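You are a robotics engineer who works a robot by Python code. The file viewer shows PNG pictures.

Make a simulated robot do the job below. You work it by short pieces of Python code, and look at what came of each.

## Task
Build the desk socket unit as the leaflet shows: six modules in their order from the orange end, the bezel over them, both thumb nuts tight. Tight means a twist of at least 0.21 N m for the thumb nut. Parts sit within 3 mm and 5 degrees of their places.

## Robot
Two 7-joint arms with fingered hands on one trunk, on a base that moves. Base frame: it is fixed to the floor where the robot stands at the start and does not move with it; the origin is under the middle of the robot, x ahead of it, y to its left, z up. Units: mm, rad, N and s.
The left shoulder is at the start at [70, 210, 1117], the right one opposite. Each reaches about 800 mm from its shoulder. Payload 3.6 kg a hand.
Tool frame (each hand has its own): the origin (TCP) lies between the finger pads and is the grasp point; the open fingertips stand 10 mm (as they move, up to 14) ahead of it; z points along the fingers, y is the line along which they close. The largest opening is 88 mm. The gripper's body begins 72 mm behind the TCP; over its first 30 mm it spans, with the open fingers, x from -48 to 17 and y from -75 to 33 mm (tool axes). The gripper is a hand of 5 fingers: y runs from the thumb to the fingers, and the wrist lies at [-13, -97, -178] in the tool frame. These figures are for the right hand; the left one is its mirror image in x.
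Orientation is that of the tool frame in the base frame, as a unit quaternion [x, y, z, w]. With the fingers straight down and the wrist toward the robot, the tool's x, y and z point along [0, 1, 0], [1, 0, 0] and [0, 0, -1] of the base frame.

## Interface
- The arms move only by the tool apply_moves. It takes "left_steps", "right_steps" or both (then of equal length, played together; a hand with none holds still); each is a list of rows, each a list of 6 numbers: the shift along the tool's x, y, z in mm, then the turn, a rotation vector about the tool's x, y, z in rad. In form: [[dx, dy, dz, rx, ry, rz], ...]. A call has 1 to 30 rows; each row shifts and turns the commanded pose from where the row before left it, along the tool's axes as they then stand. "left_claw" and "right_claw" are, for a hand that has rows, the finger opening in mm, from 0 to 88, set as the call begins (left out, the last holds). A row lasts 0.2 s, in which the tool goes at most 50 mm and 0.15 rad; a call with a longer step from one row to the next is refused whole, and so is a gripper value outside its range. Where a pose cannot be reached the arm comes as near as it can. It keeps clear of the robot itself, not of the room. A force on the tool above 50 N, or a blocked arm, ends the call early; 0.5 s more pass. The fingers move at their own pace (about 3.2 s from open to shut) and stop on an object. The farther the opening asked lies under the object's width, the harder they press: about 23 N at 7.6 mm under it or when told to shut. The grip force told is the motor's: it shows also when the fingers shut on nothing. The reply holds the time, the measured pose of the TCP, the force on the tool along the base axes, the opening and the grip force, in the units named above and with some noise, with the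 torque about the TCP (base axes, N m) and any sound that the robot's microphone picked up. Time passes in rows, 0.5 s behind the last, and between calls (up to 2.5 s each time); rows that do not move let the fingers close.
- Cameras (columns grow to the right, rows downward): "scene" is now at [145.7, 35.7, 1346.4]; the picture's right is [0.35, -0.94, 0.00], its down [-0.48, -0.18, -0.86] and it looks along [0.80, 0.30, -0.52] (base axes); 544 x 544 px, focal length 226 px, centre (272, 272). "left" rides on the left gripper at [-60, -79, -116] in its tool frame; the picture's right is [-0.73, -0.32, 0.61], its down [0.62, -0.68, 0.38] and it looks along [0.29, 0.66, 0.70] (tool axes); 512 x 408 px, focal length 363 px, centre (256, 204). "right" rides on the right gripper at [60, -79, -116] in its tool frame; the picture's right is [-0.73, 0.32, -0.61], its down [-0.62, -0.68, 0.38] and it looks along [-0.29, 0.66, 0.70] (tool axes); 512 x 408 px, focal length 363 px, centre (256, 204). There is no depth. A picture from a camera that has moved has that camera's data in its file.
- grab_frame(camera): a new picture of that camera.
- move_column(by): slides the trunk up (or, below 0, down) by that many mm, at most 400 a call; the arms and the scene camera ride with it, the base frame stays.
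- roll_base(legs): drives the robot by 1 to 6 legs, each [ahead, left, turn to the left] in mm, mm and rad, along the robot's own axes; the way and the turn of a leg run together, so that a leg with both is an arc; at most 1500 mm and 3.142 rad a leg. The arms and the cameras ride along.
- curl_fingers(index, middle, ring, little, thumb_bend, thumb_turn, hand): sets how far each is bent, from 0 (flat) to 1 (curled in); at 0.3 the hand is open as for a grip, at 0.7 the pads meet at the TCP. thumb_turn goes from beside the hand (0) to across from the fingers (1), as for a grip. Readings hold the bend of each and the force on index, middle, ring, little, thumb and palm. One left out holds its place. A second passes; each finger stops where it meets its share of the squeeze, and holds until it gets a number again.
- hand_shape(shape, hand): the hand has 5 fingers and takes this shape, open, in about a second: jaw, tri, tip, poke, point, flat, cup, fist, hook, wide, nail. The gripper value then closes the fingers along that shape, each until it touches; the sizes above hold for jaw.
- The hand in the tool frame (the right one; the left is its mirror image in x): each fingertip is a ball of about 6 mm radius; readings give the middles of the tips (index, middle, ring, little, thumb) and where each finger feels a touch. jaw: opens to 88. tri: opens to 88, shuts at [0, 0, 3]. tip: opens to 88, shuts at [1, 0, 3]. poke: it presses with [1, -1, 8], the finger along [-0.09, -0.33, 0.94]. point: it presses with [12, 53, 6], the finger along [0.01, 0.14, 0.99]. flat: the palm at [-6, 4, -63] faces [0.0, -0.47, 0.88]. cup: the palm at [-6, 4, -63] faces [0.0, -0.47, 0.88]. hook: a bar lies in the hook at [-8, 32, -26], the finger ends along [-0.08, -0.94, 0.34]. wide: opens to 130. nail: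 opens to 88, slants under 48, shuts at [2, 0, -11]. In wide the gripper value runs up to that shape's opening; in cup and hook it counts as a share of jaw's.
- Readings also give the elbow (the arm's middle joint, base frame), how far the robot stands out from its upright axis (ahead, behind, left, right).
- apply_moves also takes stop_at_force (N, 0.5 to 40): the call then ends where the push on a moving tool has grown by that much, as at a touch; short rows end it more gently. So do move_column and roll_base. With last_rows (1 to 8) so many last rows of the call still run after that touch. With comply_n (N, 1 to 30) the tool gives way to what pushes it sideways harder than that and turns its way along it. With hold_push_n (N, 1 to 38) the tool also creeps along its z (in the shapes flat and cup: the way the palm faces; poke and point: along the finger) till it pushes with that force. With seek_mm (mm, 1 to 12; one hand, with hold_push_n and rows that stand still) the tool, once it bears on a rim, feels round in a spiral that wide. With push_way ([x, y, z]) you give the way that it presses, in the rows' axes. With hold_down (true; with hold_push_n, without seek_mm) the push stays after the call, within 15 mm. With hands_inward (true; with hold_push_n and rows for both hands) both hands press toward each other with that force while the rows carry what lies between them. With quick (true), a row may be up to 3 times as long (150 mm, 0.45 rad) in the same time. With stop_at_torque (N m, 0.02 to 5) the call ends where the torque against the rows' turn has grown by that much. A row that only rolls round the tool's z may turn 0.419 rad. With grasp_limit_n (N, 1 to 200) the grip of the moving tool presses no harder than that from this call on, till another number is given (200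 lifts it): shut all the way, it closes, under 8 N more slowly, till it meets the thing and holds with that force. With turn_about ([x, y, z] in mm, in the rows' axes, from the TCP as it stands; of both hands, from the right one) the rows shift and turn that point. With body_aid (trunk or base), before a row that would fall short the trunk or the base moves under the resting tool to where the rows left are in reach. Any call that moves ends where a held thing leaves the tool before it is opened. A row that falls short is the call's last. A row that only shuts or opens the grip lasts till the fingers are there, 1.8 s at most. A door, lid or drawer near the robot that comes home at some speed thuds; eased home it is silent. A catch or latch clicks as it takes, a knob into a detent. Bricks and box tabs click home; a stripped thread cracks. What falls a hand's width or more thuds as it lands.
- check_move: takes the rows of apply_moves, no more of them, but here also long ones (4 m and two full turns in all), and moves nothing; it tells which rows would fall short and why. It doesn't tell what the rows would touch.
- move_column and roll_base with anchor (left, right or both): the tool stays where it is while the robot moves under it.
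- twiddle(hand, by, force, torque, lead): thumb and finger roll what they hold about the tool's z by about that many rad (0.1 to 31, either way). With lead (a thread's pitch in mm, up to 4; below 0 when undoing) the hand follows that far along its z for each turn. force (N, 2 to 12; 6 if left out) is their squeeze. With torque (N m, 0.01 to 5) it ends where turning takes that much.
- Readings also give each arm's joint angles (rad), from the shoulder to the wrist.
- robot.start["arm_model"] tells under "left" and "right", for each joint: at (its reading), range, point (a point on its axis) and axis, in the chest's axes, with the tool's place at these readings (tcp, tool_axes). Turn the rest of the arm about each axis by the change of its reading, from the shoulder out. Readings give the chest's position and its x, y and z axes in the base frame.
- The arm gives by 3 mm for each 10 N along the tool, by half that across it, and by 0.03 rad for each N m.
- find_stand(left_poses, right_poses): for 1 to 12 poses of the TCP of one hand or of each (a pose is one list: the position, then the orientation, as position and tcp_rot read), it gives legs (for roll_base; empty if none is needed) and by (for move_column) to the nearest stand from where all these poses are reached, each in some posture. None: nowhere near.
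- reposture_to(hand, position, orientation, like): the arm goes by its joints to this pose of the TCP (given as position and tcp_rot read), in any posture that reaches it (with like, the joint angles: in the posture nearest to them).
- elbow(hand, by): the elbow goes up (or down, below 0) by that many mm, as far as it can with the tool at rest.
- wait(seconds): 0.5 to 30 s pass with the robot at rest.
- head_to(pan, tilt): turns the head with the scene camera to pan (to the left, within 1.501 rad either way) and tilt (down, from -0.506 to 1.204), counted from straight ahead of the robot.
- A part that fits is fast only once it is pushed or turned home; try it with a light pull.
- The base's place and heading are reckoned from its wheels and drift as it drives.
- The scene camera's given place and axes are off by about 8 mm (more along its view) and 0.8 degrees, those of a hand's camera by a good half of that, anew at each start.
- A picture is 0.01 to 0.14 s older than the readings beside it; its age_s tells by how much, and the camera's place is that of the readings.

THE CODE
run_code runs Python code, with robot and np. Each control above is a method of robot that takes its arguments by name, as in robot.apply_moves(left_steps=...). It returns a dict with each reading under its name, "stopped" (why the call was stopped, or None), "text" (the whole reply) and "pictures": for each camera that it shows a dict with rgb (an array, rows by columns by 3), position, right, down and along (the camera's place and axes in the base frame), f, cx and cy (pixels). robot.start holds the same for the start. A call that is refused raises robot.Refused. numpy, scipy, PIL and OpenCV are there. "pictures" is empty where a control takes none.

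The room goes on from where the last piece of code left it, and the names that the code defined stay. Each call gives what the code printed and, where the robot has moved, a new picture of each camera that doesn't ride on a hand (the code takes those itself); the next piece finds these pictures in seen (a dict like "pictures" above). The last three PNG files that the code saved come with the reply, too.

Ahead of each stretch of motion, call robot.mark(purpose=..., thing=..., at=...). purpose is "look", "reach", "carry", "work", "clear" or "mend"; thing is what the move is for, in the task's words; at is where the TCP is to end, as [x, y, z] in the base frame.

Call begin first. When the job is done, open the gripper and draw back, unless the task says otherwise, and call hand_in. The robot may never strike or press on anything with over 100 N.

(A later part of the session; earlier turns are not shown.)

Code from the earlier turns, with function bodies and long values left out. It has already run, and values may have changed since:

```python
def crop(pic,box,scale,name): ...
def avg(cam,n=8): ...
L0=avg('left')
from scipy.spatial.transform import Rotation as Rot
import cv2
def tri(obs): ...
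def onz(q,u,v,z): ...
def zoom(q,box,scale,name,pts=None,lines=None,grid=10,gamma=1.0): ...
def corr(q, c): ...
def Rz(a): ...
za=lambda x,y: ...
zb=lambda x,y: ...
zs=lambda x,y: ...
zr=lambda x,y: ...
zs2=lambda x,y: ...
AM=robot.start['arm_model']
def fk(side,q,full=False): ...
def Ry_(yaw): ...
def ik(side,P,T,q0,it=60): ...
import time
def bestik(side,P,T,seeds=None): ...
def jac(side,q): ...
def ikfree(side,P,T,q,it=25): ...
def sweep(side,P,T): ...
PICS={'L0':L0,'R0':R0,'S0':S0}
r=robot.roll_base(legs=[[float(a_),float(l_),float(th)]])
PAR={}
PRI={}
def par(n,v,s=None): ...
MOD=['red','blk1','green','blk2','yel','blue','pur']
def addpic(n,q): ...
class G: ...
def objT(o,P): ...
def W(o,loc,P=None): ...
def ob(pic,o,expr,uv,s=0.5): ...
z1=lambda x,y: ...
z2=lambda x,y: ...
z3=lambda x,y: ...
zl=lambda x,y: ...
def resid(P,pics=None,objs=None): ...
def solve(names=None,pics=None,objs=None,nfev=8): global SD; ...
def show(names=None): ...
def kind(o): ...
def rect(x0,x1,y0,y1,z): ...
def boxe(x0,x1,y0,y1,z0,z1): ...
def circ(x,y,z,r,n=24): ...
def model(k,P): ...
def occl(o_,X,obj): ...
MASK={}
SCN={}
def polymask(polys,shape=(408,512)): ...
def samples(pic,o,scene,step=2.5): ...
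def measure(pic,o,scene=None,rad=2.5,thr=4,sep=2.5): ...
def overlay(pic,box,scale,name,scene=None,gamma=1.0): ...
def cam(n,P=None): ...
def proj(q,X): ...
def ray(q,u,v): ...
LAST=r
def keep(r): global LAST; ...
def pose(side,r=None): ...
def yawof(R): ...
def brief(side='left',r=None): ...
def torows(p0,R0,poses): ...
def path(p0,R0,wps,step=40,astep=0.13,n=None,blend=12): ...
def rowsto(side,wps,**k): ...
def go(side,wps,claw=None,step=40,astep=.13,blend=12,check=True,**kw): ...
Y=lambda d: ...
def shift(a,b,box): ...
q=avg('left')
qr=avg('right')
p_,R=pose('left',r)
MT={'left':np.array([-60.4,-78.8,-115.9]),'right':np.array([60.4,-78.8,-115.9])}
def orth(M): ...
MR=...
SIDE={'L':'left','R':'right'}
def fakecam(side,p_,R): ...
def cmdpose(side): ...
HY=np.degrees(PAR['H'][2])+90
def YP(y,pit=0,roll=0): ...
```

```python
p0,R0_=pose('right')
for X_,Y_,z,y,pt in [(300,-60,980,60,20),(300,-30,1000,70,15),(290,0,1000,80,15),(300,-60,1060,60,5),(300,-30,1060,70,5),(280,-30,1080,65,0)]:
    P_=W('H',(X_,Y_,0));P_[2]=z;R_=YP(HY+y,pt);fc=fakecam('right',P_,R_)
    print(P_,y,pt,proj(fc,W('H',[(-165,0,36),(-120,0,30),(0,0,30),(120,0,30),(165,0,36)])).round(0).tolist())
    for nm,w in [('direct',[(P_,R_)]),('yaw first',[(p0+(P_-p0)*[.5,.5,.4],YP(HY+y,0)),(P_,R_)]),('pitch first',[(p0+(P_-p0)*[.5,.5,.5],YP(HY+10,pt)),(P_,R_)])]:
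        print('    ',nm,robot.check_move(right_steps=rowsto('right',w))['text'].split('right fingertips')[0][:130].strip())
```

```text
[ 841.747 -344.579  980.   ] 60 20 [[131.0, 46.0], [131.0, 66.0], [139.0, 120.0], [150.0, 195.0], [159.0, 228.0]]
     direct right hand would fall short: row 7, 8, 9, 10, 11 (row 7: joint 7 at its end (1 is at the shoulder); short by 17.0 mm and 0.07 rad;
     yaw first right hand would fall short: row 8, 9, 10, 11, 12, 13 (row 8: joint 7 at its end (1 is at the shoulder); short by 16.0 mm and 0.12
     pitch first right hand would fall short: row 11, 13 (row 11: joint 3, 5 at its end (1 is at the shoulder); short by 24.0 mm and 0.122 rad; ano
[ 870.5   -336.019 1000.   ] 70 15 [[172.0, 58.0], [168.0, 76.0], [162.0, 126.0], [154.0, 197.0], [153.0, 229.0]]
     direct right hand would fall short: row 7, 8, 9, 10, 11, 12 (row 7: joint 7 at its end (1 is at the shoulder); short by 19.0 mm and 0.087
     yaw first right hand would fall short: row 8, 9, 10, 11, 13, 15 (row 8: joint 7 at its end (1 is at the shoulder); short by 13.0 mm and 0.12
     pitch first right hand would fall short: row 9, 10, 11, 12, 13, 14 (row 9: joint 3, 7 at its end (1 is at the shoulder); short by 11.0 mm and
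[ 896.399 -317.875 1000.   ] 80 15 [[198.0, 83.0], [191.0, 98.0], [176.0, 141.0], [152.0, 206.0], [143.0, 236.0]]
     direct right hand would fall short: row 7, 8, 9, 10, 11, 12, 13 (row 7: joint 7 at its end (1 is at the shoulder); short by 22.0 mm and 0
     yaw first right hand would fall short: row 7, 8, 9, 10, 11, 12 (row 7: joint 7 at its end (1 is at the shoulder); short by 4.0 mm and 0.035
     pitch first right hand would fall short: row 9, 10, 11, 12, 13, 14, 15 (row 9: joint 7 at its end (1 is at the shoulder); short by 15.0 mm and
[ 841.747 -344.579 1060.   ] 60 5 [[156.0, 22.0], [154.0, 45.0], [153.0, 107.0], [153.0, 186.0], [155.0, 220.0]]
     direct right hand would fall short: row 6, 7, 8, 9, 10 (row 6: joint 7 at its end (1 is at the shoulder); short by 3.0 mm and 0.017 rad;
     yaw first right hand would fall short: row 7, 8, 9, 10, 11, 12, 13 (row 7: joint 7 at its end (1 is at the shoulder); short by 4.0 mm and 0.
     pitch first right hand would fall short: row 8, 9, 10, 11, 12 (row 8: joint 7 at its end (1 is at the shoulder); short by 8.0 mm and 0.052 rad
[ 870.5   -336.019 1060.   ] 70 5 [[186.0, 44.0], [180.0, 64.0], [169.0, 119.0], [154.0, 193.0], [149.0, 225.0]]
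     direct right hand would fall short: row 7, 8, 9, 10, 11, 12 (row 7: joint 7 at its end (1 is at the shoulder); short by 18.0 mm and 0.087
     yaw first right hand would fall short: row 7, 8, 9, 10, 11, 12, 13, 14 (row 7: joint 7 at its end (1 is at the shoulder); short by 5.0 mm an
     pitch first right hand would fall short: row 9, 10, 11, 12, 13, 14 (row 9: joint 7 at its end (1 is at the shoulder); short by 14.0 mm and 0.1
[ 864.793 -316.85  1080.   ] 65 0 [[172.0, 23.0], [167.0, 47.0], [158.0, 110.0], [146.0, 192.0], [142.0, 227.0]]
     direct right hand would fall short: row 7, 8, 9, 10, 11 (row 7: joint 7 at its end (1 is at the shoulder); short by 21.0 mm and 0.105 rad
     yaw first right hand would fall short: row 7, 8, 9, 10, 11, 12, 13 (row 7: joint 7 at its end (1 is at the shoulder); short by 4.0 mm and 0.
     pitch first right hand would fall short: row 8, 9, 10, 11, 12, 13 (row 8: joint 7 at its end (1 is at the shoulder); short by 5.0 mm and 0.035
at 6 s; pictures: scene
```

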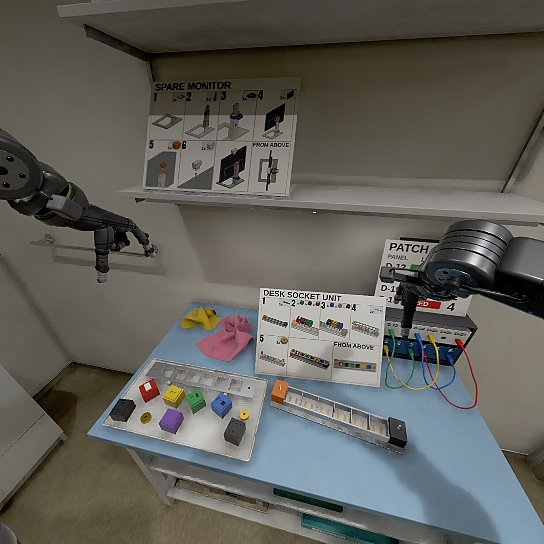

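```python
CH_R=Rz(0.2642);CH_P=np.array([276.2,-166.5,1302.2])
def tochest(P_,R_): return CH_R.T@(P_-CH_P),CH_R.T@R_
def family(side,P_,R_,q0):
    P,T=tochest(P_,R_);rg=np.array(AM[side]['range']);out=[]
    for seed in (q0,[0.8,0.7,-1.5,1.4,-1.2 if side=='right' else 1.2,1.0 if side=='right' else -1,0]):
      q,ok,J=ikfree(side,P,T,seed,80)
      if not ok: continue
      for sg in (1,-1):
        qq=q.copy();JJ=J;pv=None
        for k in range(40):
            for fl in (0,1):
                x=qq.copy()
                if fl: x[4]+=np.pi;x[5]*=-1;x[6]+=np.pi
                x=(x+np.pi)%(2*np.pi)-np.pi;m=np.min(np.minimum(x-rg[:,0],rg[:,1]-x))
                if m>0: out.append((m,x))
            nv=np.linalg.svd(JJ)[2][-1];nv=nv*sg if pv is None else nv*np.sign(nv@pv);pv=nv
            qq,ok,JJ=ikfree(side,P,T,qq+0.25*nv,5)
      if out: break
    return out
RW=W('H',(310,-60,0));RW[2]=990;RWR=YP(HY+62,18)
q0=np.array(LAST['right_joint angles'])
for m,x in family('right',RW,RWR,q0):
    tr=np.array([CH_R@fk('right',q0+(x-q0)*s)[0]+CH_P for s in np.linspace(0,1,11)])
    el=CH_R@fk('right',x,True)[2][3]+CH_P
    print(round(m,2),x,'dq',np.abs(x-q0).max().round(2),'elbow',el.round(0),'dev',np.abs(tr-np.linspace(tr[0],tr[-1],11)).max(0).round(0))
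```

```text
0.62 [ 1.157  1.252 -1.594  1.442 -0.533  0.792  1.552] dq 3.47 elbow [ 580. -596. 1252.] dev [24. 52. 15.]
0.25 [ 1.157  1.252 -1.594  1.442  2.608 -0.792 -1.59 ] dq 4.56 elbow [ 580. -596. 1252.] dev [171. 146. 188.]
0.6 [ 1.02   1.249 -1.412  1.442 -0.619  0.817  1.605] dq 3.52 elbow [ 575. -597. 1241.] dev [27. 55. 17.]
0.34 [ 1.02   1.249 -1.412  1.442  2.522 -0.817 -1.537] dq 4.48 elbow [ 575. -597. 1241.] dev [173. 145. 192.]
0.57 [ 0.884  1.237 -1.23   1.442 -0.705  0.846  1.655] dq 3.57 elbow [ 570. -597. 1230.] dev [30. 59. 17.]
0.43 [ 0.884  1.237 -1.23   1.442  2.437 -0.846 -1.486] dq 4.39 elbow [ 570. -597. 1230.] dev [175. 145. 197.]
0.53 [ 0.752  1.217 -1.048  1.442 -0.793  0.881  1.705] dq 3.62 elbow [ 566. -596. 1217.] dev [33. 63. 18.]
0.51 [ 0.752  1.217 -1.048  1.442  2.349 -0.881 -1.437] dq 4.3 elbow [ 566. -596. 1217.] dev [177. 148. 202.]
0.49 [ 0.628  1.185 -0.867  1.442 -0.886  0.924  1.754] dq 3.67 elbow [ 561. -594. 1203.] dev [36. 67. 18.]
0.49 [ 0.628  1.185 -0.867  1.442  2.255 -0.924 -1.388] dq 4.21 elbow [ 561. -594. 1203.] dev [180. 152. 209.]
0.44 [ 0.516  1.14  -0.688  1.442 -0.987  0.977  1.802] dq 3.72 elbow [ 555. -591. 1187.] dev [40. 72. 17.]
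0.44 [ 0.516  1.14  -0.688  1.442  2.154 -0.977 -1.339] dq 4.11 elbow [ 555. -591. 1187.] dev [184. 156. 218.]
0.37 [ 0.421  1.079 -0.515  1.442 -1.097  1.045  1.849] dq 3.77 elbow [ 550. -584. 1169.] dev [44. 78. 14.]
0.37 [ 0.421  1.079 -0.515  1.442  2.044 -1.045 -1.293] dq 4.0 elbow [ 550. -584. 1169.] dev [189. 162. 230.]
0.29 [ 0.349  1.    -0.35   1.442 -1.216  1.128  1.89 ] dq 3.81 elbow [ 545. -574. 1148.] dev [48. 86. 19.]
0.29 [ 0.349  1.    -0.35   1.442  1.925 -1.128 -1.251] dq 3.88 elbow [ 545. -574. 1148.] dev [194. 168. 247.]
0.19 [ 0.303  0.905 -0.195  1.442 -1.341  1.227  1.922] dq 3.84 elbow [ 541. -560. 1126.] dev [53. 95. 31.]
0.19 [ 0.303  0.905 -0.195  1.442  1.8   -1.227 -1.219] dq 3.76 elbow [ 541. -560. 1126.] dev [200. 176. 267.]
0.08 [ 0.283  0.798 -0.052  1.442 -1.47   1.339  1.942] dq 3.86 elbow [ 539. -541. 1104.] dev [ 57. 105.  46.]
0.08 [ 0.283  0.798 -0.052  1.442  1.671 -1.339 -1.2  ] dq 3.63 elbow [ 539. -541. 1104.] dev [206. 184. 293.]
0.62 [ 1.157  1.252 -1.594  1.442 -0.533  0.792  1.552] dq 3.47 elbow [ 580. -596. 1252.] dev [24. 52. 15.]
0.25 [ 1.157  1.252 -1.594  1.442  2.608 -0.792 -1.59 ] dq 4.56 elbow [ 580. -596. 1252.] dev [171. 146. 188.]
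0.64 [ 1.292  1.247 -1.774  1.442 -0.444  0.771  1.495] dq 3.41 elbow [ 584. -594. 1262.] dev [21. 49. 14.]
0.16 [ 1.292  1.247 -1.774  1.442  2.698 -0.771 -1.646] dq 4.65 elbow [ 584. -594. 1262.] dev [170. 146. 184.]
0.61 [ 1.424  1.234 -1.951  1.442 -0.347  0.753  1.433] dq 3.35 elbow [ 590. -591. 1273.] dev [17. 46. 14.]
0.07 [ 1.424  1.234 -1.951  1.442  2.794 -0.753 -1.709] dq 4.75 elbow [ 590. -591. 1273.] dev [168. 147. 179.]
0.44 [ 1.548  1.213 -2.124  1.442 -0.242  0.739  1.363] dq 3.28 elbow [ 595. -588. 1284.] dev [13. 44. 15.]
0.27 [ 1.662  1.182 -2.291  1.442 -0.124  0.729  1.283] dq 3.2 elbow [ 602. -583. 1296.] dev [12. 43. 18.]
0.12 [ 1.761  1.141 -2.45   1.442  0.008  0.725  1.194] dq 3.11 elbow [ 609. -576. 1308.] dev [19. 43. 22.]
0.1 [ 0.286  0.823 -0.084  1.442 -1.441  1.313  1.939] dq 3.86 elbow [ 539. -545. 1109.] dev [ 56. 103.  42.]
0.1 [ 0.286  0.823 -0.084  1.442  1.701 -1.313 -1.203] dq 3.66 elbow [ 539. -545. 1109.] dev [205. 183. 287.]
0.21 [ 0.311  0.927 -0.229  1.442 -1.313  1.204  1.916] dq 3.83 elbow [ 542. -564. 1131.] dev [52. 93. 28.]
0.21 [ 0.311  0.927 -0.229  1.442  1.829 -1.204 -1.225] dq 3.78 elbow [ 542. -564. 1131.] dev [199. 174. 262.]
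0.31 [ 0.363  1.019 -0.386  1.442 -1.189  1.108  1.882] dq 3.8 elbow [ 546. -577. 1153.] dev [47. 84. 17.]
0.31 [ 0.363  1.019 -0.386  1.442  1.953 -1.108 -1.26 ] dq 3.91 elbow [ 546. -577. 1153.] dev [193. 167. 243.]
at 6 s; pictures: none, as the robot has not moved
```

```python
mR=cv2.dilate(MASK['R0'],np.ones((25,25),np.uint8))
tp=W('H',[(-165,0,45),(-120,0,30),(0,0,30),(120,0,30),(185,-25,36),(185,25,36),(165,0,70)])
cands=[]
rng=np.random.default_rng(1)
for i in range(60000):
    X_,Y_,z,y,pt,ro=rng.uniform([270,-200,930,0,-25,-70],[360,40,1100,70,25,70])
    P_=W('H',(X_,Y_,0));P_[2]=z;R_=YP(HY+y,pt,ro);fc=fakecam('right',P_,R_);uv=proj(fc,tp)
    if ((tp-fc['position'])@fc['along']).min()<50 or uv.min()<12 or uv[:,0].max()>500 or uv[:,1].max()>396: continue
    if mR[uv[:,1].astype(int),uv[:,0].astype(int)].any(): continue
    cands.append((np.linalg.norm(fc['position']-tp[3]),X_,Y_,z,y,pt,ro))
cands.sort();print(len(cands));t0=time.time();good=[]
for c in cands[::6]:
    _,X_,Y_,z,y,pt,ro=c;P_=W('H',(X_,Y_,0));P_[2]=z;R_=YP(HY+y,pt,ro)
    if 'short' not in robot.check_move(right_steps=rowsto('right',[(P_,R_)]))['text']: good.append(c);print(np.round(c))
    if len(good)>14 or time.time()-t0>60: break
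```

```text
4778
[ 380.  273. -121.  991.   68.   22.  -28.]
at 6 s; pictures: scene
```

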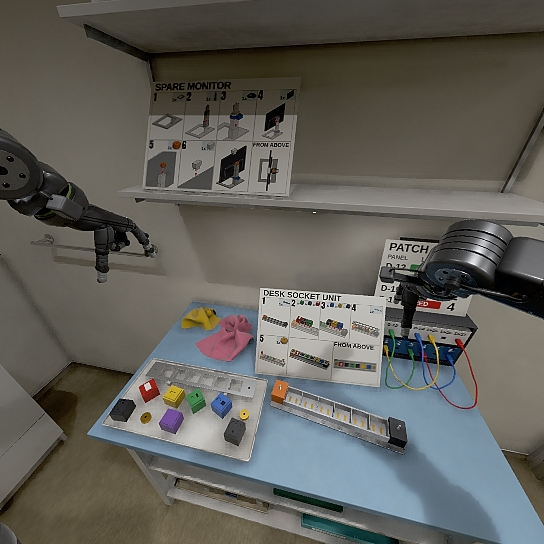

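```python
cands=[]
for i in range(20000):
    X_,Y_,z,y,pt,ro=rng.uniform([335,-200,900,55,15,-50],[380,0,1020,100,45,0])
    P_=W('H',(X_,Y_,0));P_[2]=z;R_=YP(HY+y,pt,ro);fc=fakecam('right',P_,R_);uv=proj(fc,tp)
    if ((tp-fc['position'])@fc['along']).min()<50 or uv.min()<12 or uv[:,0].max()>500 or uv[:,1].max()>396: continue
    if mR[uv[:,1].astype(int),uv[:,0].astype(int)].any(): continue
    cands.append((np.linalg.norm(fc['position']-tp[3]),X_,Y_,z,y,pt,ro))
cands.sort();print(len(cands));t0=time.time();good=[]
for c in cands[::max(1,len(cands)//500)]:
    _,X_,Y_,z,y,pt,ro=c;P_=W('H',(X_,Y_,0));P_[2]=z;R_=YP(HY+y,pt,ro)
    if 'short' not in robot.check_move(right_steps=rowsto('right',[(P_,R_)]))['text']:
        good.append(c);Rh,th_=objT('H',PAR);print(np.round(c),((fakecam('right',P_,R_)['position']-th_)@Rh).round(0))
    if len(good)>14 or time.time()-t0>50: break
```

```text
9633
[343. 337. -11. 922.  94.  34. -47.] [ 431. -130.   94.]
[357. 342. -39. 931.  67.  44. -18.] [ 417. -171.  128.]
[359. 345. -56. 912.  92.  44. -49.] [ 429. -179.   66.]
[361. 343. -42. 910.  83.  42. -30.] [ 435. -163.   96.]
[364. 338. -34. 909.  89.  23. -28.] [ 438. -143.  134.]
[365. 346. -43. 910.  79.  34. -26.] [ 433. -167.  118.]
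[366. 336. -58. 907.  73.  36. -15.] [ 427. -177.  125.]
[370. 350. -52. 917.  79.  33. -31.] [ 429. -181.  119.]
[370. 349. -61. 924.  80.  42. -34.] [ 428. -192.  104.]
[371. 343. -30. 957.  64.  39.  -8.] [ 424. -155.  175.]
[372. 342. -62. 917.  61.  30.  -5.] [ 416. -183.  160.]
[372. 345. -51. 956.  72.  43. -23.] [ 422. -182.  149.]
[374. 341. -79. 948.  84.  36. -45.] [ 415. -212.  120.]
[ 375.  336. -110.  906.   62.   44.  -23.] [ 388. -253.   97.]
[379. 345. -29. 942.  97.  32. -34.] [ 458. -131.  140.]
at 6 s; pictures: scene
```

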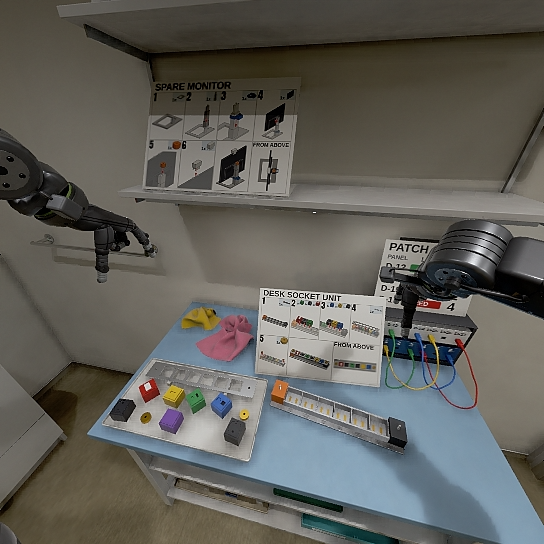

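```python
CNT={'L':3,'R':3,'S':3};CUR=['H','bez']+MOD
TIPS={}
def snap(c,scene=None):
    nm={'L':'left','R':'right','S':'scene'}[c];q=avg(nm,4);n=c+str(CNT[c]);CNT[c]+=1
    if c!='S':
        p_,R=pose(nm);q['position']=(q['position']+p_+R@MT[nm])/2;TIPS[n]=np.array(LAST[nm+'_fingertips'])
    addpic(n,q);PRI['e'+n]=(np.zeros(6),np.array([.6,.6,.6,.001,.001,.001]));SCN[n]=list(scene or CUR)
    if c!='S':
        a=q['rgb'].astype(int);MASK[n]=handmask(n)
    return n
def tcp(n):
    s=SIDE[n[0]];q=corr(PICS[n],PAR['e'+n]);R=np.stack([q['right'],q['down'],q['along']],1)@MR[s].T
    return q['position']-R@MT[s],R
def handmask(n):
    s=SIDE[n[0]];fc=corr(fakecam(s,np.zeros(3),np.eye(3)),PAR['c'+n[0]]);T=TIPS[n];uv=proj(fc,T);mx=(lambda p_:p_) if s=='left' else (lambda p_:(512-p_[0],p_[1]))
    m=polymask([[mx(p_) for p_ in [(0,160),(90,120),(152,120),(182,170),(165,215),(215,240),(245,300),(230,408),(0,408)]]])
    for i,root,rr in [(0,(155,160),9),(1,(140,180),9),(4,(185,300),10)]:
        rad=rr*fc['f']/((T[i]-fc['position'])@fc['along'])
        for t in np.linspace(0,1,25):
            c=np.array(mx(root))*(1-t)+uv[i]*t;cv2.circle(m,(int(c[0]),int(c[1])),int(rad*t+(1-t)*(75 if i==4 else 38)),1,-1)
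    return m
RW=W('H',(345,-45,0));RW[2]=985;RWR=YP(HY+65,18)
robot.mark(purpose='clear',thing='right hand aside, beside the dark end of the housing',at=RW.round(0).tolist())
keep(robot.reposture_to(hand='right',position=RW.tolist(),orientation=Rot.from_matrix(RWR).as_quat().tolist(),like=[1.157,1.252,-1.594,1.4,-0.533,0.85,1.552]));brief('right')
nR=snap('R')
robot.mark(purpose='reach',thing='red module',at=[530,452,840])
go('left',[((505,395,1010),Y(62))],claw=66)
nL=snap('L')
overlay(nR,(0,0,320,300),3.5,'a.png');overlay(nL,(0,0,512,408),2.5,'b.png')
```

```text
t=10.3 right p=[ 869.2 -383.1  985.3] yaw=81.8 z=[ 0.046  0.308 -0.95 ] F=[1.1, -0.2, -0.2] T=[-0.01, 0.05, -0.02] gap=87.9 grip=0.0 ff=[0.0, 0.1, 0.0, 0.0, 0.1, 0.0] stop=None
   tips [[5.2, 48.2, 2.2], [-9.4, 49.2, 3.4], [-23.4, 50.5, -0.2], [-36.6, 47.8, -15.9], [-0.2, -50.6, 0.8]] q [1.147, 1.176, -1.562, 1.206, -0.492, 0.983, 1.44]
t=13.7 left p=[ 503.3  394.1 1007.8] yaw=61.9 z=[ 0.003 -0.005 -1.   ] F=[-0.3, 0.3, -0.5] T=[-0.03, 0.03, -0.01] gap=67.3 grip=0.0 ff=[0.0, 0.0, 0.0, 0.0, 0.0, 0.0] stop=None
   tips [[-7.2, 38.8, 3.9], [7.3, 39.2, 3.1], [20.9, -5.8, -45.4], [30.9, -7.1, -52.1], [-0.2, -40.0, 3.0]] q [0.468, 1.785, -1.037, 2.182, 0.623, -0.979, 1.765]
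   extra {"left joints allow a turn about the tool's z of": [6.283, -0.349]}
at 14 s; pictures: scene, a.png, b.png
```

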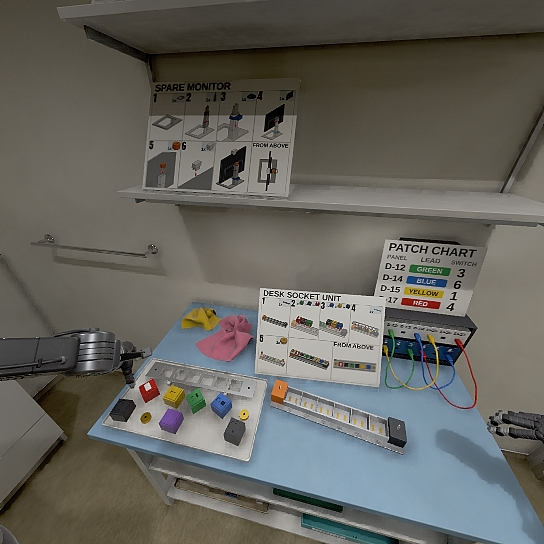

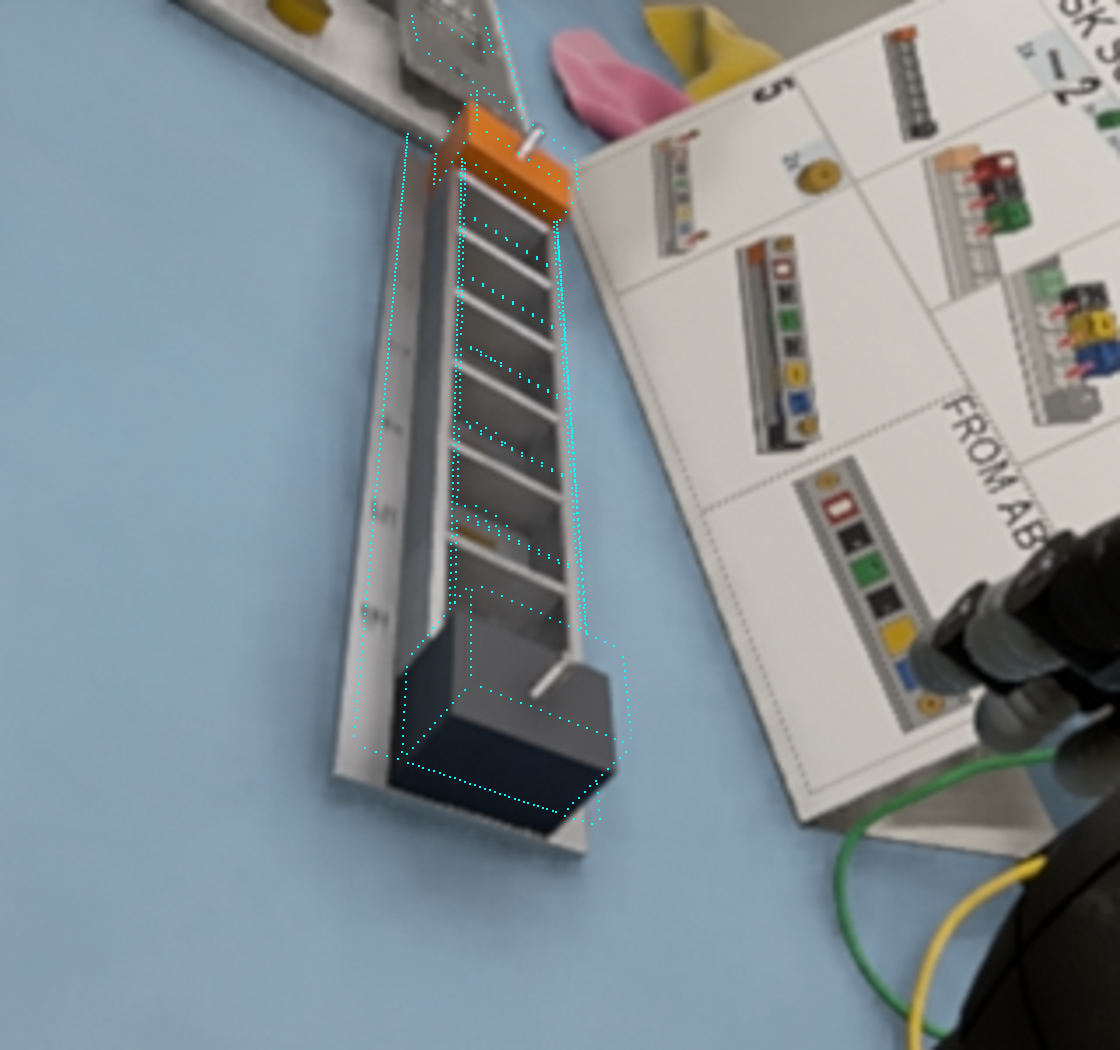

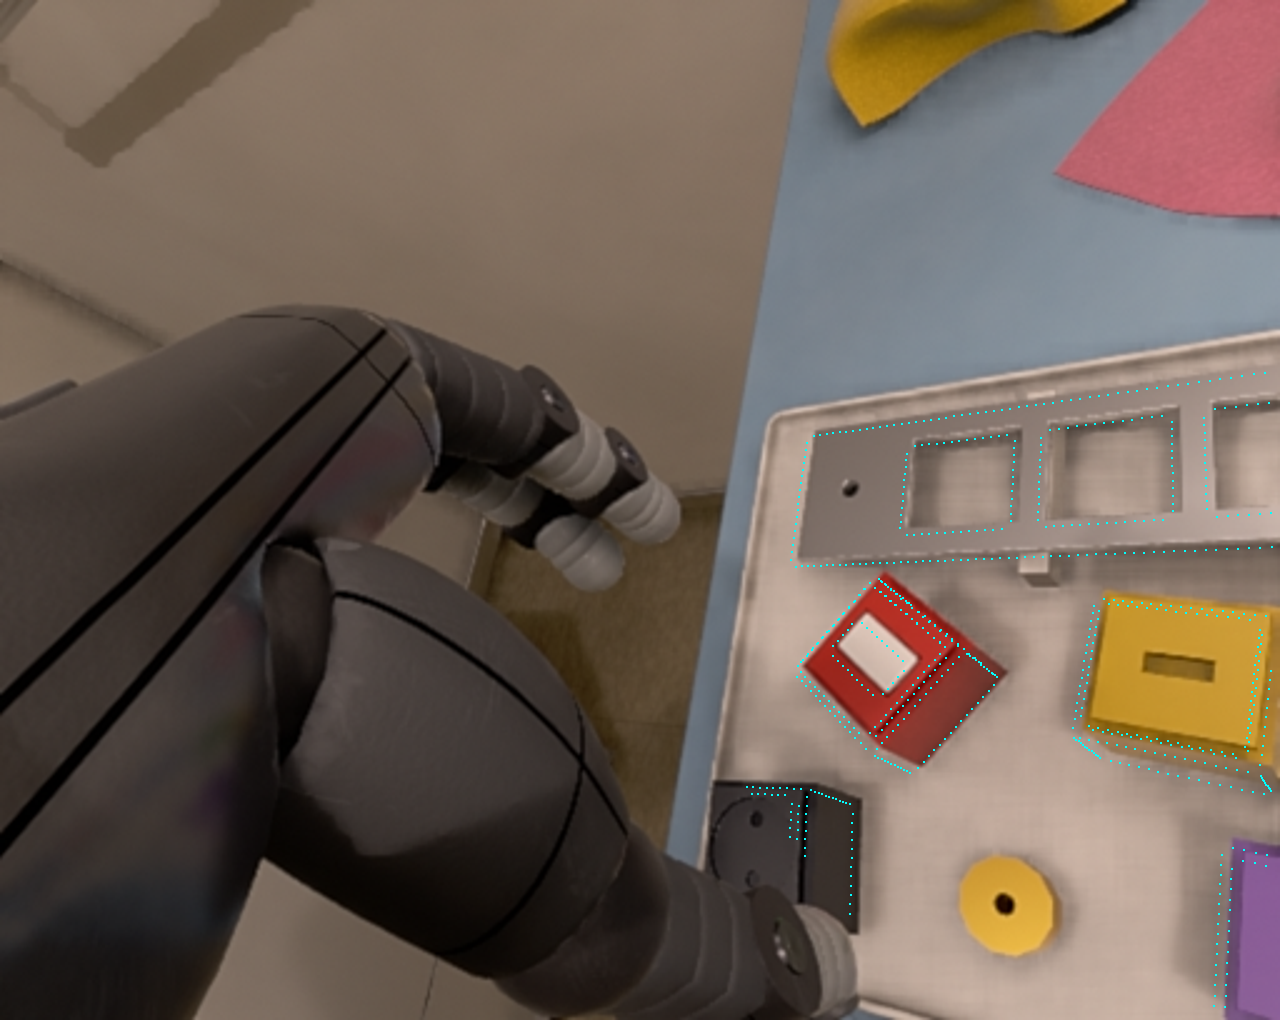

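```python
for e,x,y in [('xb1,-Wp/2,0',333,771),('xb1,Wp/2,0',587,850),('xb1,-Wb/2,hb',453,713),('xb1,Wb/2,hb',617,770),('xb1,-Wb/2,0',388,783),('xb1,Wb/2,0',547,836),('xb0,Wb/2,hb',609,678),('-xb1,-Wb/2,hb',472,100),('xs,0,hb',535,693),('-xs,0,hb',523,153),('0,-Wi/2,hw',454,360),('0,Wi/2,hw',557,417)]: ob('R3','H',e,z2(x,y))
z4=lambda x,y:(x/2.5,y/2.5)
for o,e,x,y in [('bez','-xs,0,0',850,488),('nut1','0,0,nh',1004,903),('red','Mx/2,-My/2,0',1008,672),('red','-Mx/2,-My/2,0',920,767),('red','Mx/2,My/2,Mh',885,571),('red','-Mx/2,My/2,Mh',803,665),('blk1','-Mx/2,My/2,0',861,798),('yel','0,0,Mh+Bh',1179,667)]: ob('L3',o,e,z4(x,y))
zoom(PICS['L3'],(200,160,290,250),10,'a.png');zoom(PICS['R3'],(245,145,335,235),10,'b.png')
print(solve(nfev=9))
for it in range(2):
    for n in ('L3','R3'):
        for o in SCN[n]: measure(n,o,rad=2.5-it)
    print(solve(nfev=6))
show()
for n in('L3','R3'):
    fc=fakecam(SIDE[n[0]],np.zeros(3),np.eye(3));print(proj(fc,TIPS[n]).round(1).tolist(),proj(corr(fc,PAR['c'+n[0]]),TIPS[n]).round(1).tolist())
```

```text
(np.float64(0.4511147654481807), np.float64(0.1733392978070889), 6479)
(np.float64(0.5986866611752985), np.float64(0.19738351416562355), 8085)
(np.float64(0.49067866432397533), np.float64(0.19239315988148709), 8050)
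cL=[-3.815 -4.349  6.274 -0.005 -0.001  0.   ]±[1.58  1.368 1.969 0.002 0.002 0.002]; cR=[ 1.012  2.916 -3.687  0.005  0.003  0.005]±[1.782 1.316 1.954 0.002 0.002 0.001]; cS=[ 4.79   4.02   9.597 -0.004  0.003 -0.01 ]±[2.241 2.666 3.702 0.004 0.002 0.001]; drift=[0.959 1.411 0.002]±[1.    1.004 0.001]; H=[817.653 -40.885  -1.283]±[0.877 0.901 0.002]; zp=808.06±2.08; hw=21.15±0.15; hb=36.43±0.14; P=48.84±0.09; td=1.71±0.2; Wi=44.1±0.24; Wo=47.74±0.27; xb0=146.85±0.27; xb1=186.11±0.34; Wb=51.21±0.14; Wp=78.12±0.18; xs=166.58±0.38; hs=15.12±0.65; cx=9.96±0.05; ccx=5.78±0.11; ccy=16.03±0.26; hf=0.64±0.2; ztr=807.58±2.08; Mx=44.68±0.11; My=41.74±0.12; Mh=34.29±0.21; Bx=38.54±0.13; By=35.8±0.14; Bh=4.7±0.17; zbz=824.89±2.1; Lz=373.79±0.74; Wz=58.11±0.13; wx=40.01±0.11; wy=36.62±0.12; tz=2.0±1.0; nr=14.0±2.0; nh=12.39±0.93; red=[534.321 455.933  -0.247]±[1.323 1.247 0.003]; blk1=[457.118 462.235  -2.63 ]±[1.39  1.289 0.004]; green=[599.122 311.316  -1.844]±[1.139 1.088 0.006]; blk2=[607.53  157.393   0.281]±[1.042 0.998 0.014]; yel=[568.426 375.698  -1.278]±[1.216 1.153 0.003]; blue=[634.725 238.046  -1.556]±[1.068 1.027 0.006]; pur=[522.455 320.279  -1.217]±[1.19  1.122 0.004]; bez=[656.259 358.846  -1.147]±[1.145 1.119 0.002]; nut1=[485.941 394.351   0.   ]±[1.331 1.257 0.001]; nut2=[657.79 169.08   0.  ]±[1.354 1.135 0.001]; biasL=-0.34±0.08; biasR=-1.29±0.08; biasS=-0.14±0.08; rkx=14.96±0.16; rky=25.06±0.23; rkh=0.2±0.24; iL=[ 0.002  0.001  0.406 -0.352]±[0.003 0.002 0.714 0.484]; iR=[ 0.    -0.002 -0.161 -0.276]±[0.003 0.002 0.76  0.64 ]; iS=[ 0.004  0.009 -0.442 -0.113]±[0.004 0.003 0.554 0.806]
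[[248.2, 201.7], [225.9, 218.8], [136.4, 288.2], [100.2, 304.1], [302.4, 367.6]] [[256.4, 209.1], [233.1, 226.7], [142.5, 304.7], [104.5, 321.8], [316.6, 387.2]]
[[274.6, 190.1], [293.7, 207.8], [317.7, 220.1], [357.4, 229.1], [200.7, 399.8]] [[271.0, 186.4], [290.0, 203.8], [313.6, 215.8], [352.3, 224.1], [199.1, 387.7]]
at 14 s; pictures: a.png, b.png
```

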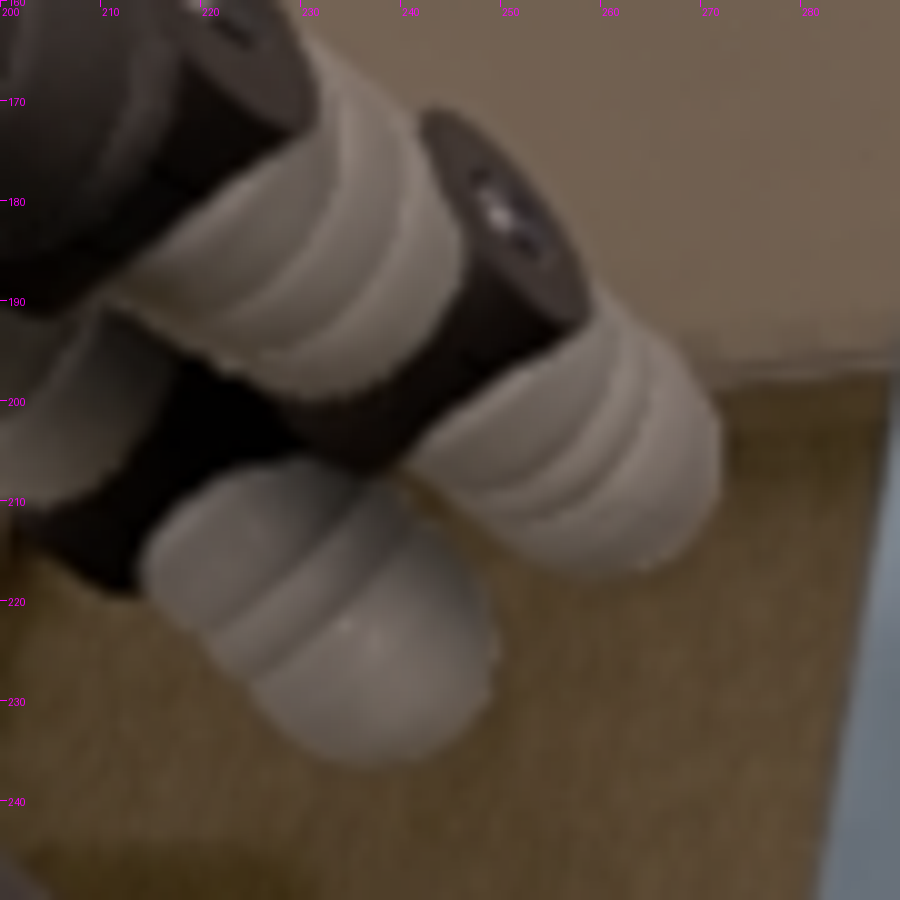

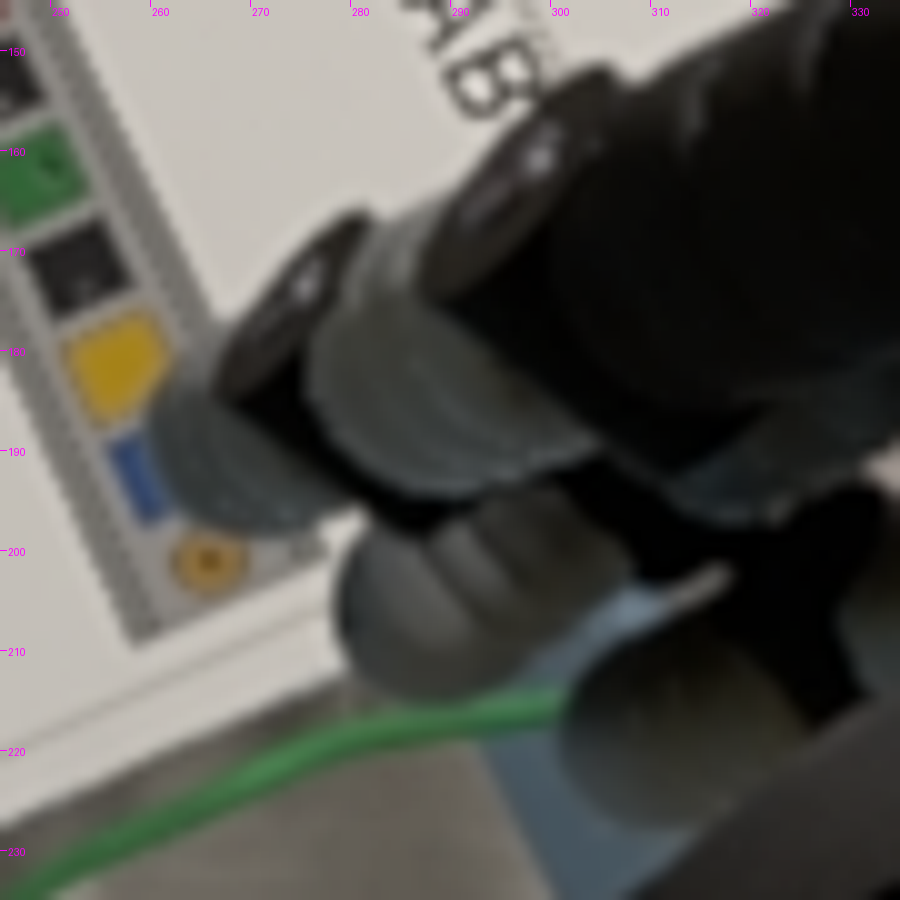

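```python
FT=[('L',TIPS['L3'][0],(259.9,205.5),(.8,.8)),('L',TIPS['L3'][1],(237,224),(.8,.8)),('L',TIPS['L3'][4],(323,387),(2,8)),('R',TIPS['R3'][0],(271.5,187),(.8,.8)),('R',TIPS['R3'][1],(290,203.5),(.8,.8)),('R',TIPS['R3'][2],(312.5,216),(1,1))]
_res0=resid
def resid(P,pics=None,objs=None):
    out=[_res0(P,pics,objs)]
    for c,X,uv,s in FT:
        fc=corr(fakecam(SIDE[c],np.zeros(3),np.eye(3)),P['c'+c]);i=P['i'+c];fc['f']*=1+i[0];fc['cx']+=i[2];fc['cy']+=i[3]
        out.append((proj(fc,X)-uv)/s)
    return np.concatenate(out)
print(solve(nfev=12));show(['cL','cR','H','zp','ztr','P','Mx','My','Mh','Bh','red','eL3'])
def tcpnow(side):
    n=side[0].upper()+str(CNT[side[0].upper()]-1)
    if SNAPT.get(n)==LAST['t']: return tcp(n)
    return pose(side)
SNAPT={'L3':LAST['t']};_snap0=snap
def snap(c,scene=None):
    n=_snap0(c,scene);SNAPT[n]=LAST['t'];return n
def rowsto(side,wps,**k):
    p0,R0=tcpnow(side);return torows(p0,R0,path(p0,R0,wps,**k))
print(tcpnow('left')[0],cmdpose('left'))
def gy(o): return (np.degrees(PAR[o][2])+90+180)%360-180
go('left',[(W('red',(0,0,72)),Y(gy('red')))])
nL=snap('L');print(cmdpose('left'))
overlay(nL,(0,0,512,408),2.5,'b.png')
```

```text
(np.float64(0.49063082907960415), np.float64(0.1936631920531371), 8062)
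cL=[-5.371 -3.213  6.78  -0.006 -0.    -0.   ]±[0.368 0.385 1.384 0.002 0.002 0.001]; cR=[ 0.885  2.721 -4.688  0.005  0.003  0.005]±[0.432 0.429 1.489 0.002 0.002 0.001]; H=[816.833 -40.627  -1.282]±[0.596 0.656 0.002]; zp=807.96±0.82; ztr=807.48±0.91; P=48.93±0.06; Mx=44.76±0.1; My=41.81±0.11; Mh=34.4±0.19; Bh=4.7±0.17; red=[532.726 456.966  -0.246]±[0.7   0.902 0.003]; eL3=[-0.151 -0.097  0.41  -0.001  0.     0.001]±[0.474 0.524 0.51  0.001 0.001 0.001]
[ 503.844  394.136 1007.479] [ 504.003  393.413 1009.165]
t=15.4 left p=[534.8 456.9 880.5] yaw=76.2 z=[ 0.     0.002 -1.   ] F=[0.5, -0.2, 0.3] T=[0.02, 0.01, 0.02] gap=67.3 grip=0.1 ff=[0.0, 0.1, 0.1, 0.0, 0.0, 0.0] stop=None
   tips [[-7.2, 38.8, 3.9], [7.3, 39.2, 3.1], [20.9, -5.8, -45.4], [30.9, -7.1, -52.1], [-0.2, -40.0, 3.0]] q [0.421, 1.361, -1.054, 1.655, 0.503, -1.002, 1.827]
   extra {"left joints allow a turn about the tool's z of": [0.873, -0.524]}
[532.651 456.696 881.088]
at 15 s; pictures: scene, b.png
```

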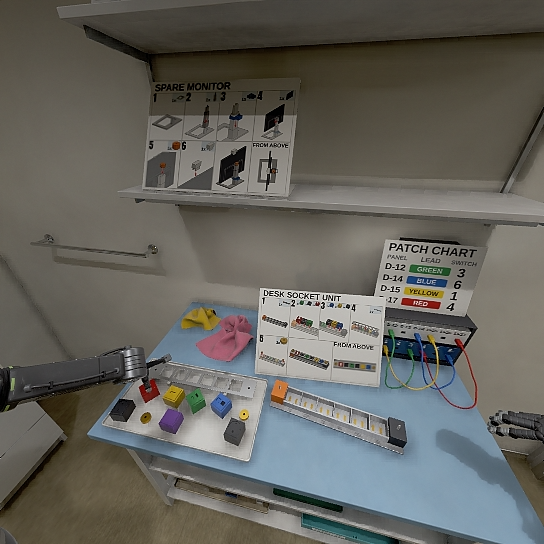

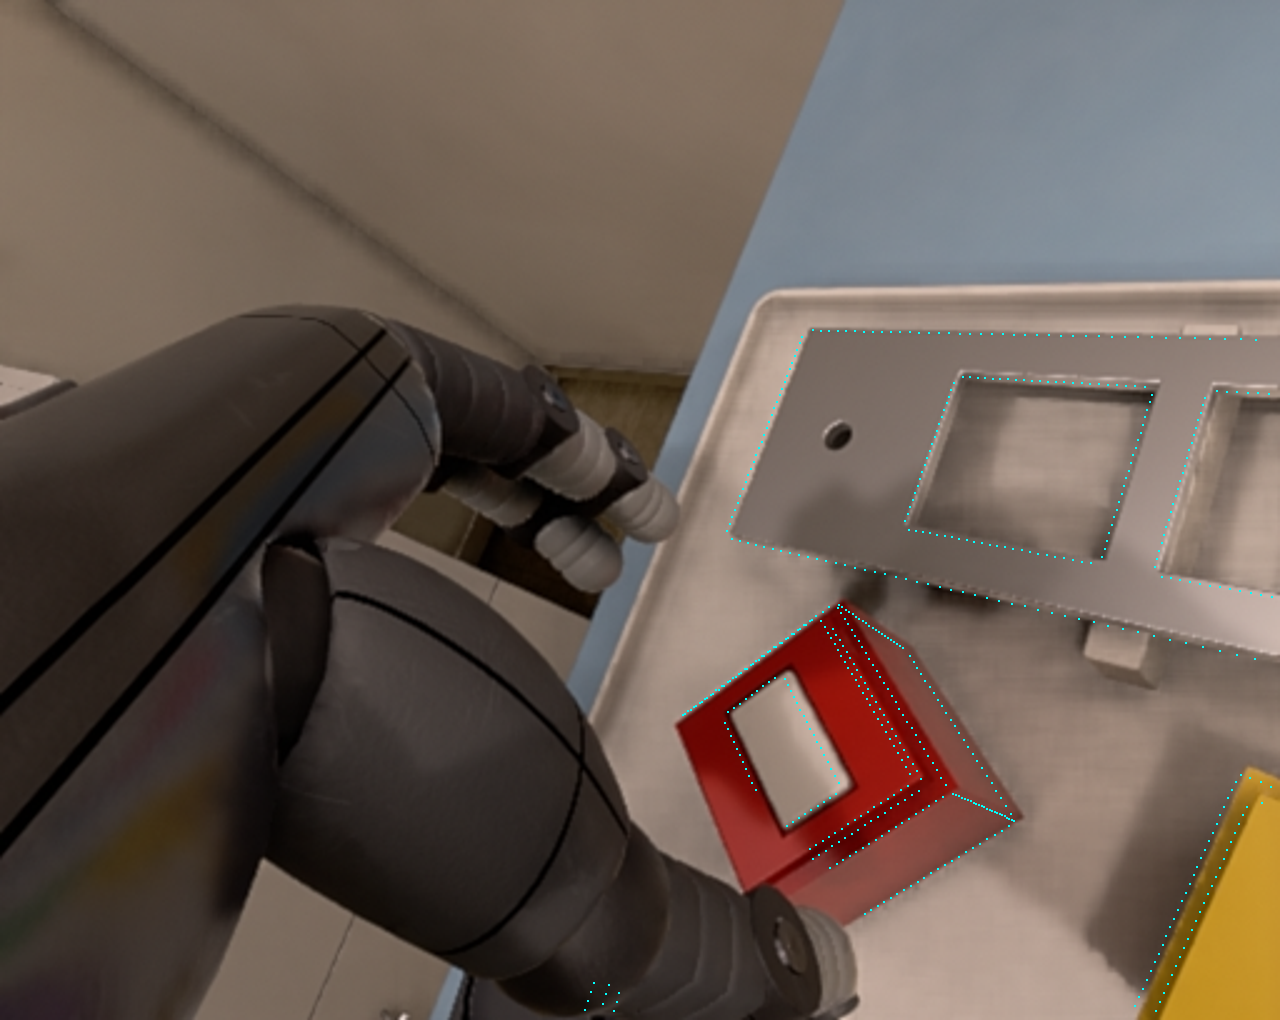

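```python
def handmask(n):
    s=SIDE[n[0]];fc=corr(fakecam(s,np.zeros(3),np.eye(3)),PAR['c'+n[0]]);T=TIPS[n];uv=proj(fc,T);mx=(lambda p_:p_) if s=='left' else (lambda p_:(512-p_[0],p_[1]))
    m=polymask([[mx(p_) for p_ in [(0,155),(90,118),(155,118),(184,170),(168,212),(215,238),(240,285),(256,328),(250,408),(0,408)]]])
    for i,root,rr,r0 in [(0,(165,158),8.5,32),(1,(150,180),8.5,25),(4,(235,365),9,40)]:
        rad=rr*fc['f']/((T[i]-fc['position'])@fc['along'])
        for t in np.linspace(0,1,25):
            c=np.array(mx(root))*(1-t)+uv[i]*t;cv2.circle(m,(int(c[0]),int(c[1])),int(rad*t+(1-t)*r0+(14 if i<2 else 6)*np.sin(np.pi*t)),1,-1)
    return m
def refit(n,names=None,rads=(5,2.5,1.5),objs=None,glob=False):
    for rad in rads:
        for o in (objs or SCN[n]): measure(n,o,rad=rad)
        res=solve(['e'+n]+list(names or []),pics=[n],nfev=6)
    if glob: res=solve(nfev=6)
    return res
MASK['L4']=handmask('L4');MASK['L3']=handmask('L3')
ob('L4','bez','-xs,0,0',z4(837,435))
print(refit('L4',glob=True));print(refit('L4',rads=(1.5,),glob=True));show(['cL','cR','H','zp','ztr','P','Mx','My','Mh','Bx','By','Bh','wx','wy','xs','red','eL4']);print(tcpnow('left')[0],gy('red'))
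overlay('L4',(230,100,512,408),4,'b.png',gamma=.8)
go('left',[(W('red',(0,0,33.3)),Y(gy('red')))],step=20)
keep(robot.apply_moves(left_steps=[[0]*6]*2,left_claw=30));brief()
print(LAST['text'])
nL=snap('L');overlay(nL,(150,130,450,408),4,'a.png',gamma=.8)
```

```text
(np.float64(0.49850876869681177), np.float64(0.1912244318104027), 8679)
(np.float64(0.5005259971398722), np.float64(0.19143094706153696), 8682)
cL=[-5.56  -3.007  7.139 -0.005  0.001  0.   ]±[0.331 0.337 1.147 0.002 0.002 0.001]; cR=[ 0.866  2.644 -4.579  0.005  0.003  0.005]±[0.428 0.422 1.486 0.002 0.002 0.001]; H=[817.075 -40.467  -1.283]±[0.574 0.638 0.002]; zp=807.67±0.77; ztr=806.78±0.84; P=48.93±0.06; Mx=44.86±0.08; My=41.86±0.09; Mh=34.47±0.15; Bx=38.58±0.08; By=35.82±0.09; Bh=4.74±0.11; wx=40.11±0.07; wy=36.95±0.08; xs=167.03±0.29; red=[533.515 457.257  -0.247]±[0.504 0.766 0.002]; eL4=[-0.583  0.301 -0.105  0.     0.     0.001]±[0.41  0.441 0.459 0.001 0.001 0.001]
[534.094 456.246 880.752] 75.81813492985773
t=16.6 left p=[530.  455.9 840.9] yaw=76.2 z=[ 0.     0.002 -1.   ] F=[-0.5, 0.4, 0.0] T=[0.02, -0.02, 0.02] gap=67.3 grip=0.1 ff=[0.1, 0.0, 0.0, 0.0, 0.0, 0.0] stop=None
   tips [[-7.2, 38.8, 3.9], [7.3, 39.2, 3.1], [20.9, -5.8, -45.4], [30.9, -7.1, -52.1], [-0.2, -40.0, 3.0]] q [0.386, 1.272, -1.066, 1.539, 0.433, -0.944, 1.855]
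   extra {"left joints allow a turn about the tool's z of": [0.873, -1.745]}
t=18.4 left p=[529.9 456.  840.9] yaw=76.2 z=[ 0.     0.002 -1.   ] F=[-0.6, -0.9, 0.2] T=[0.01, -0.02, -0.03] gap=32.3 grip=9.7 ff=[6.9, 7.1, 0.0, 0.0, 14.1, 0.1] stop=None
   tips [[-7.3, 23.1, 3.3], [6.3, 22.7, 2.9], [21.1, -5.3, -51.9], [29.9, -6.4, -57.5], [0.6, -25.7, 2.9]] q [0.386, 1.272, -1.066, 1.539, 0.431, -0.944, 1.857]
   extra {'left_mean force': [0.05, -0.07, 0.07], 'left_touch': [[-7.1, 20.1, 3.1], [6.6, 19.5, 2.7], None, None, [-0.2, -22.8, 3.4]], 'right_mean force': [-0.02, 0.07, 0.16], "left joints allow a turn about the tool's z of": [0.873, -1.745]}
t: 18.4
left_position: [529.9, 456.0, 840.9]
left_tcp_rot: [0.12, 0.993, 0.001, 0.0]
left_wrist_force: [-0.6, -0.9, 0.2]
left_mean force: [0.05, -0.07, 0.07]
left_wrist_torque: [0.01, -0.02, -0.03]
left_finger_gap: 32.3
left_grip_force: 9.7
left_shape: tri
left_bend: [0.54, 0.55, 0.99, 1.0, 0.55, 1.0]
left_finger forces: [6.9, 7.1, 0.0, 0.0, 14.1, 0.1]
left_fingertips: [[-7.3, 23.1, 3.3], [6.3, 22.7, 2.9], [21.1, -5.3, -51.9], [29.9, -6.4, -57.5], [0.6, -25.7, 2.9]]
left_touch: [[-7.1, 20.1, 3.1], [6.6, 19.5, 2.7], -, -, [-0.2, -22.8, 3.4]]
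left_joint angles: [0.386, 1.272, -1.066, 1.539, 0.431, -0.944, 1.857]
left_elbow: [266.8, 340.5, 1200.6]
right_position: [869.3, -382.9, 985.4]
right_tcp_rot: [0.072, 0.985, 0.156, 0.011]
right_wrist_force: [0.2, 0.4, 0.5]
right_mean force: [-0.02, 0.07, 0.16]
right_wrist_torque: [-0.03, -0.03, 0.02]
right_finger_gap: 87.9
right_grip_force: 0.0
right_shape: jaw
right_bend: [0.3, 0.3, 0.3, 0.3, 0.3, 0.97]
right_finger forces: [0.0, 0.0, 0.0, 0.0, 0.0, 0.1]
right_fingertips: [[5.2, 48.2, 2.2], [-9.4, 49.2, 3.4], [-23.4, 50.5, -0.2], [-36.6, 47.8, -15.9], [-0.2, -50.6, 0.8]]
right_joint angles: [1.147, 1.178, -1.562, 1.208, -0.492, 0.983, 1.438]
right_elbow: [598.9, -582.3, 1243.4]
left joints allow a turn about the tool's z of: [0.873, -1.745]
trunk travel left (down, up): [-838.0, 102.0]
robot x, y, heading: [273.3, -165.2, 0.262]
stands out: [576.0, 267.0, 590.0, 563.0]
chest position: [276.2, -168.1, 1302.9]
chest axes: [[0.9653, 0.2611, -0.0022], [-0.2611, 0.9653, -0.0001], [0.002, 0.0007, 1.0]]
head pan, tilt: [0.356, 0.541]
at 18 s; pictures: scene, b.png, a.png
```

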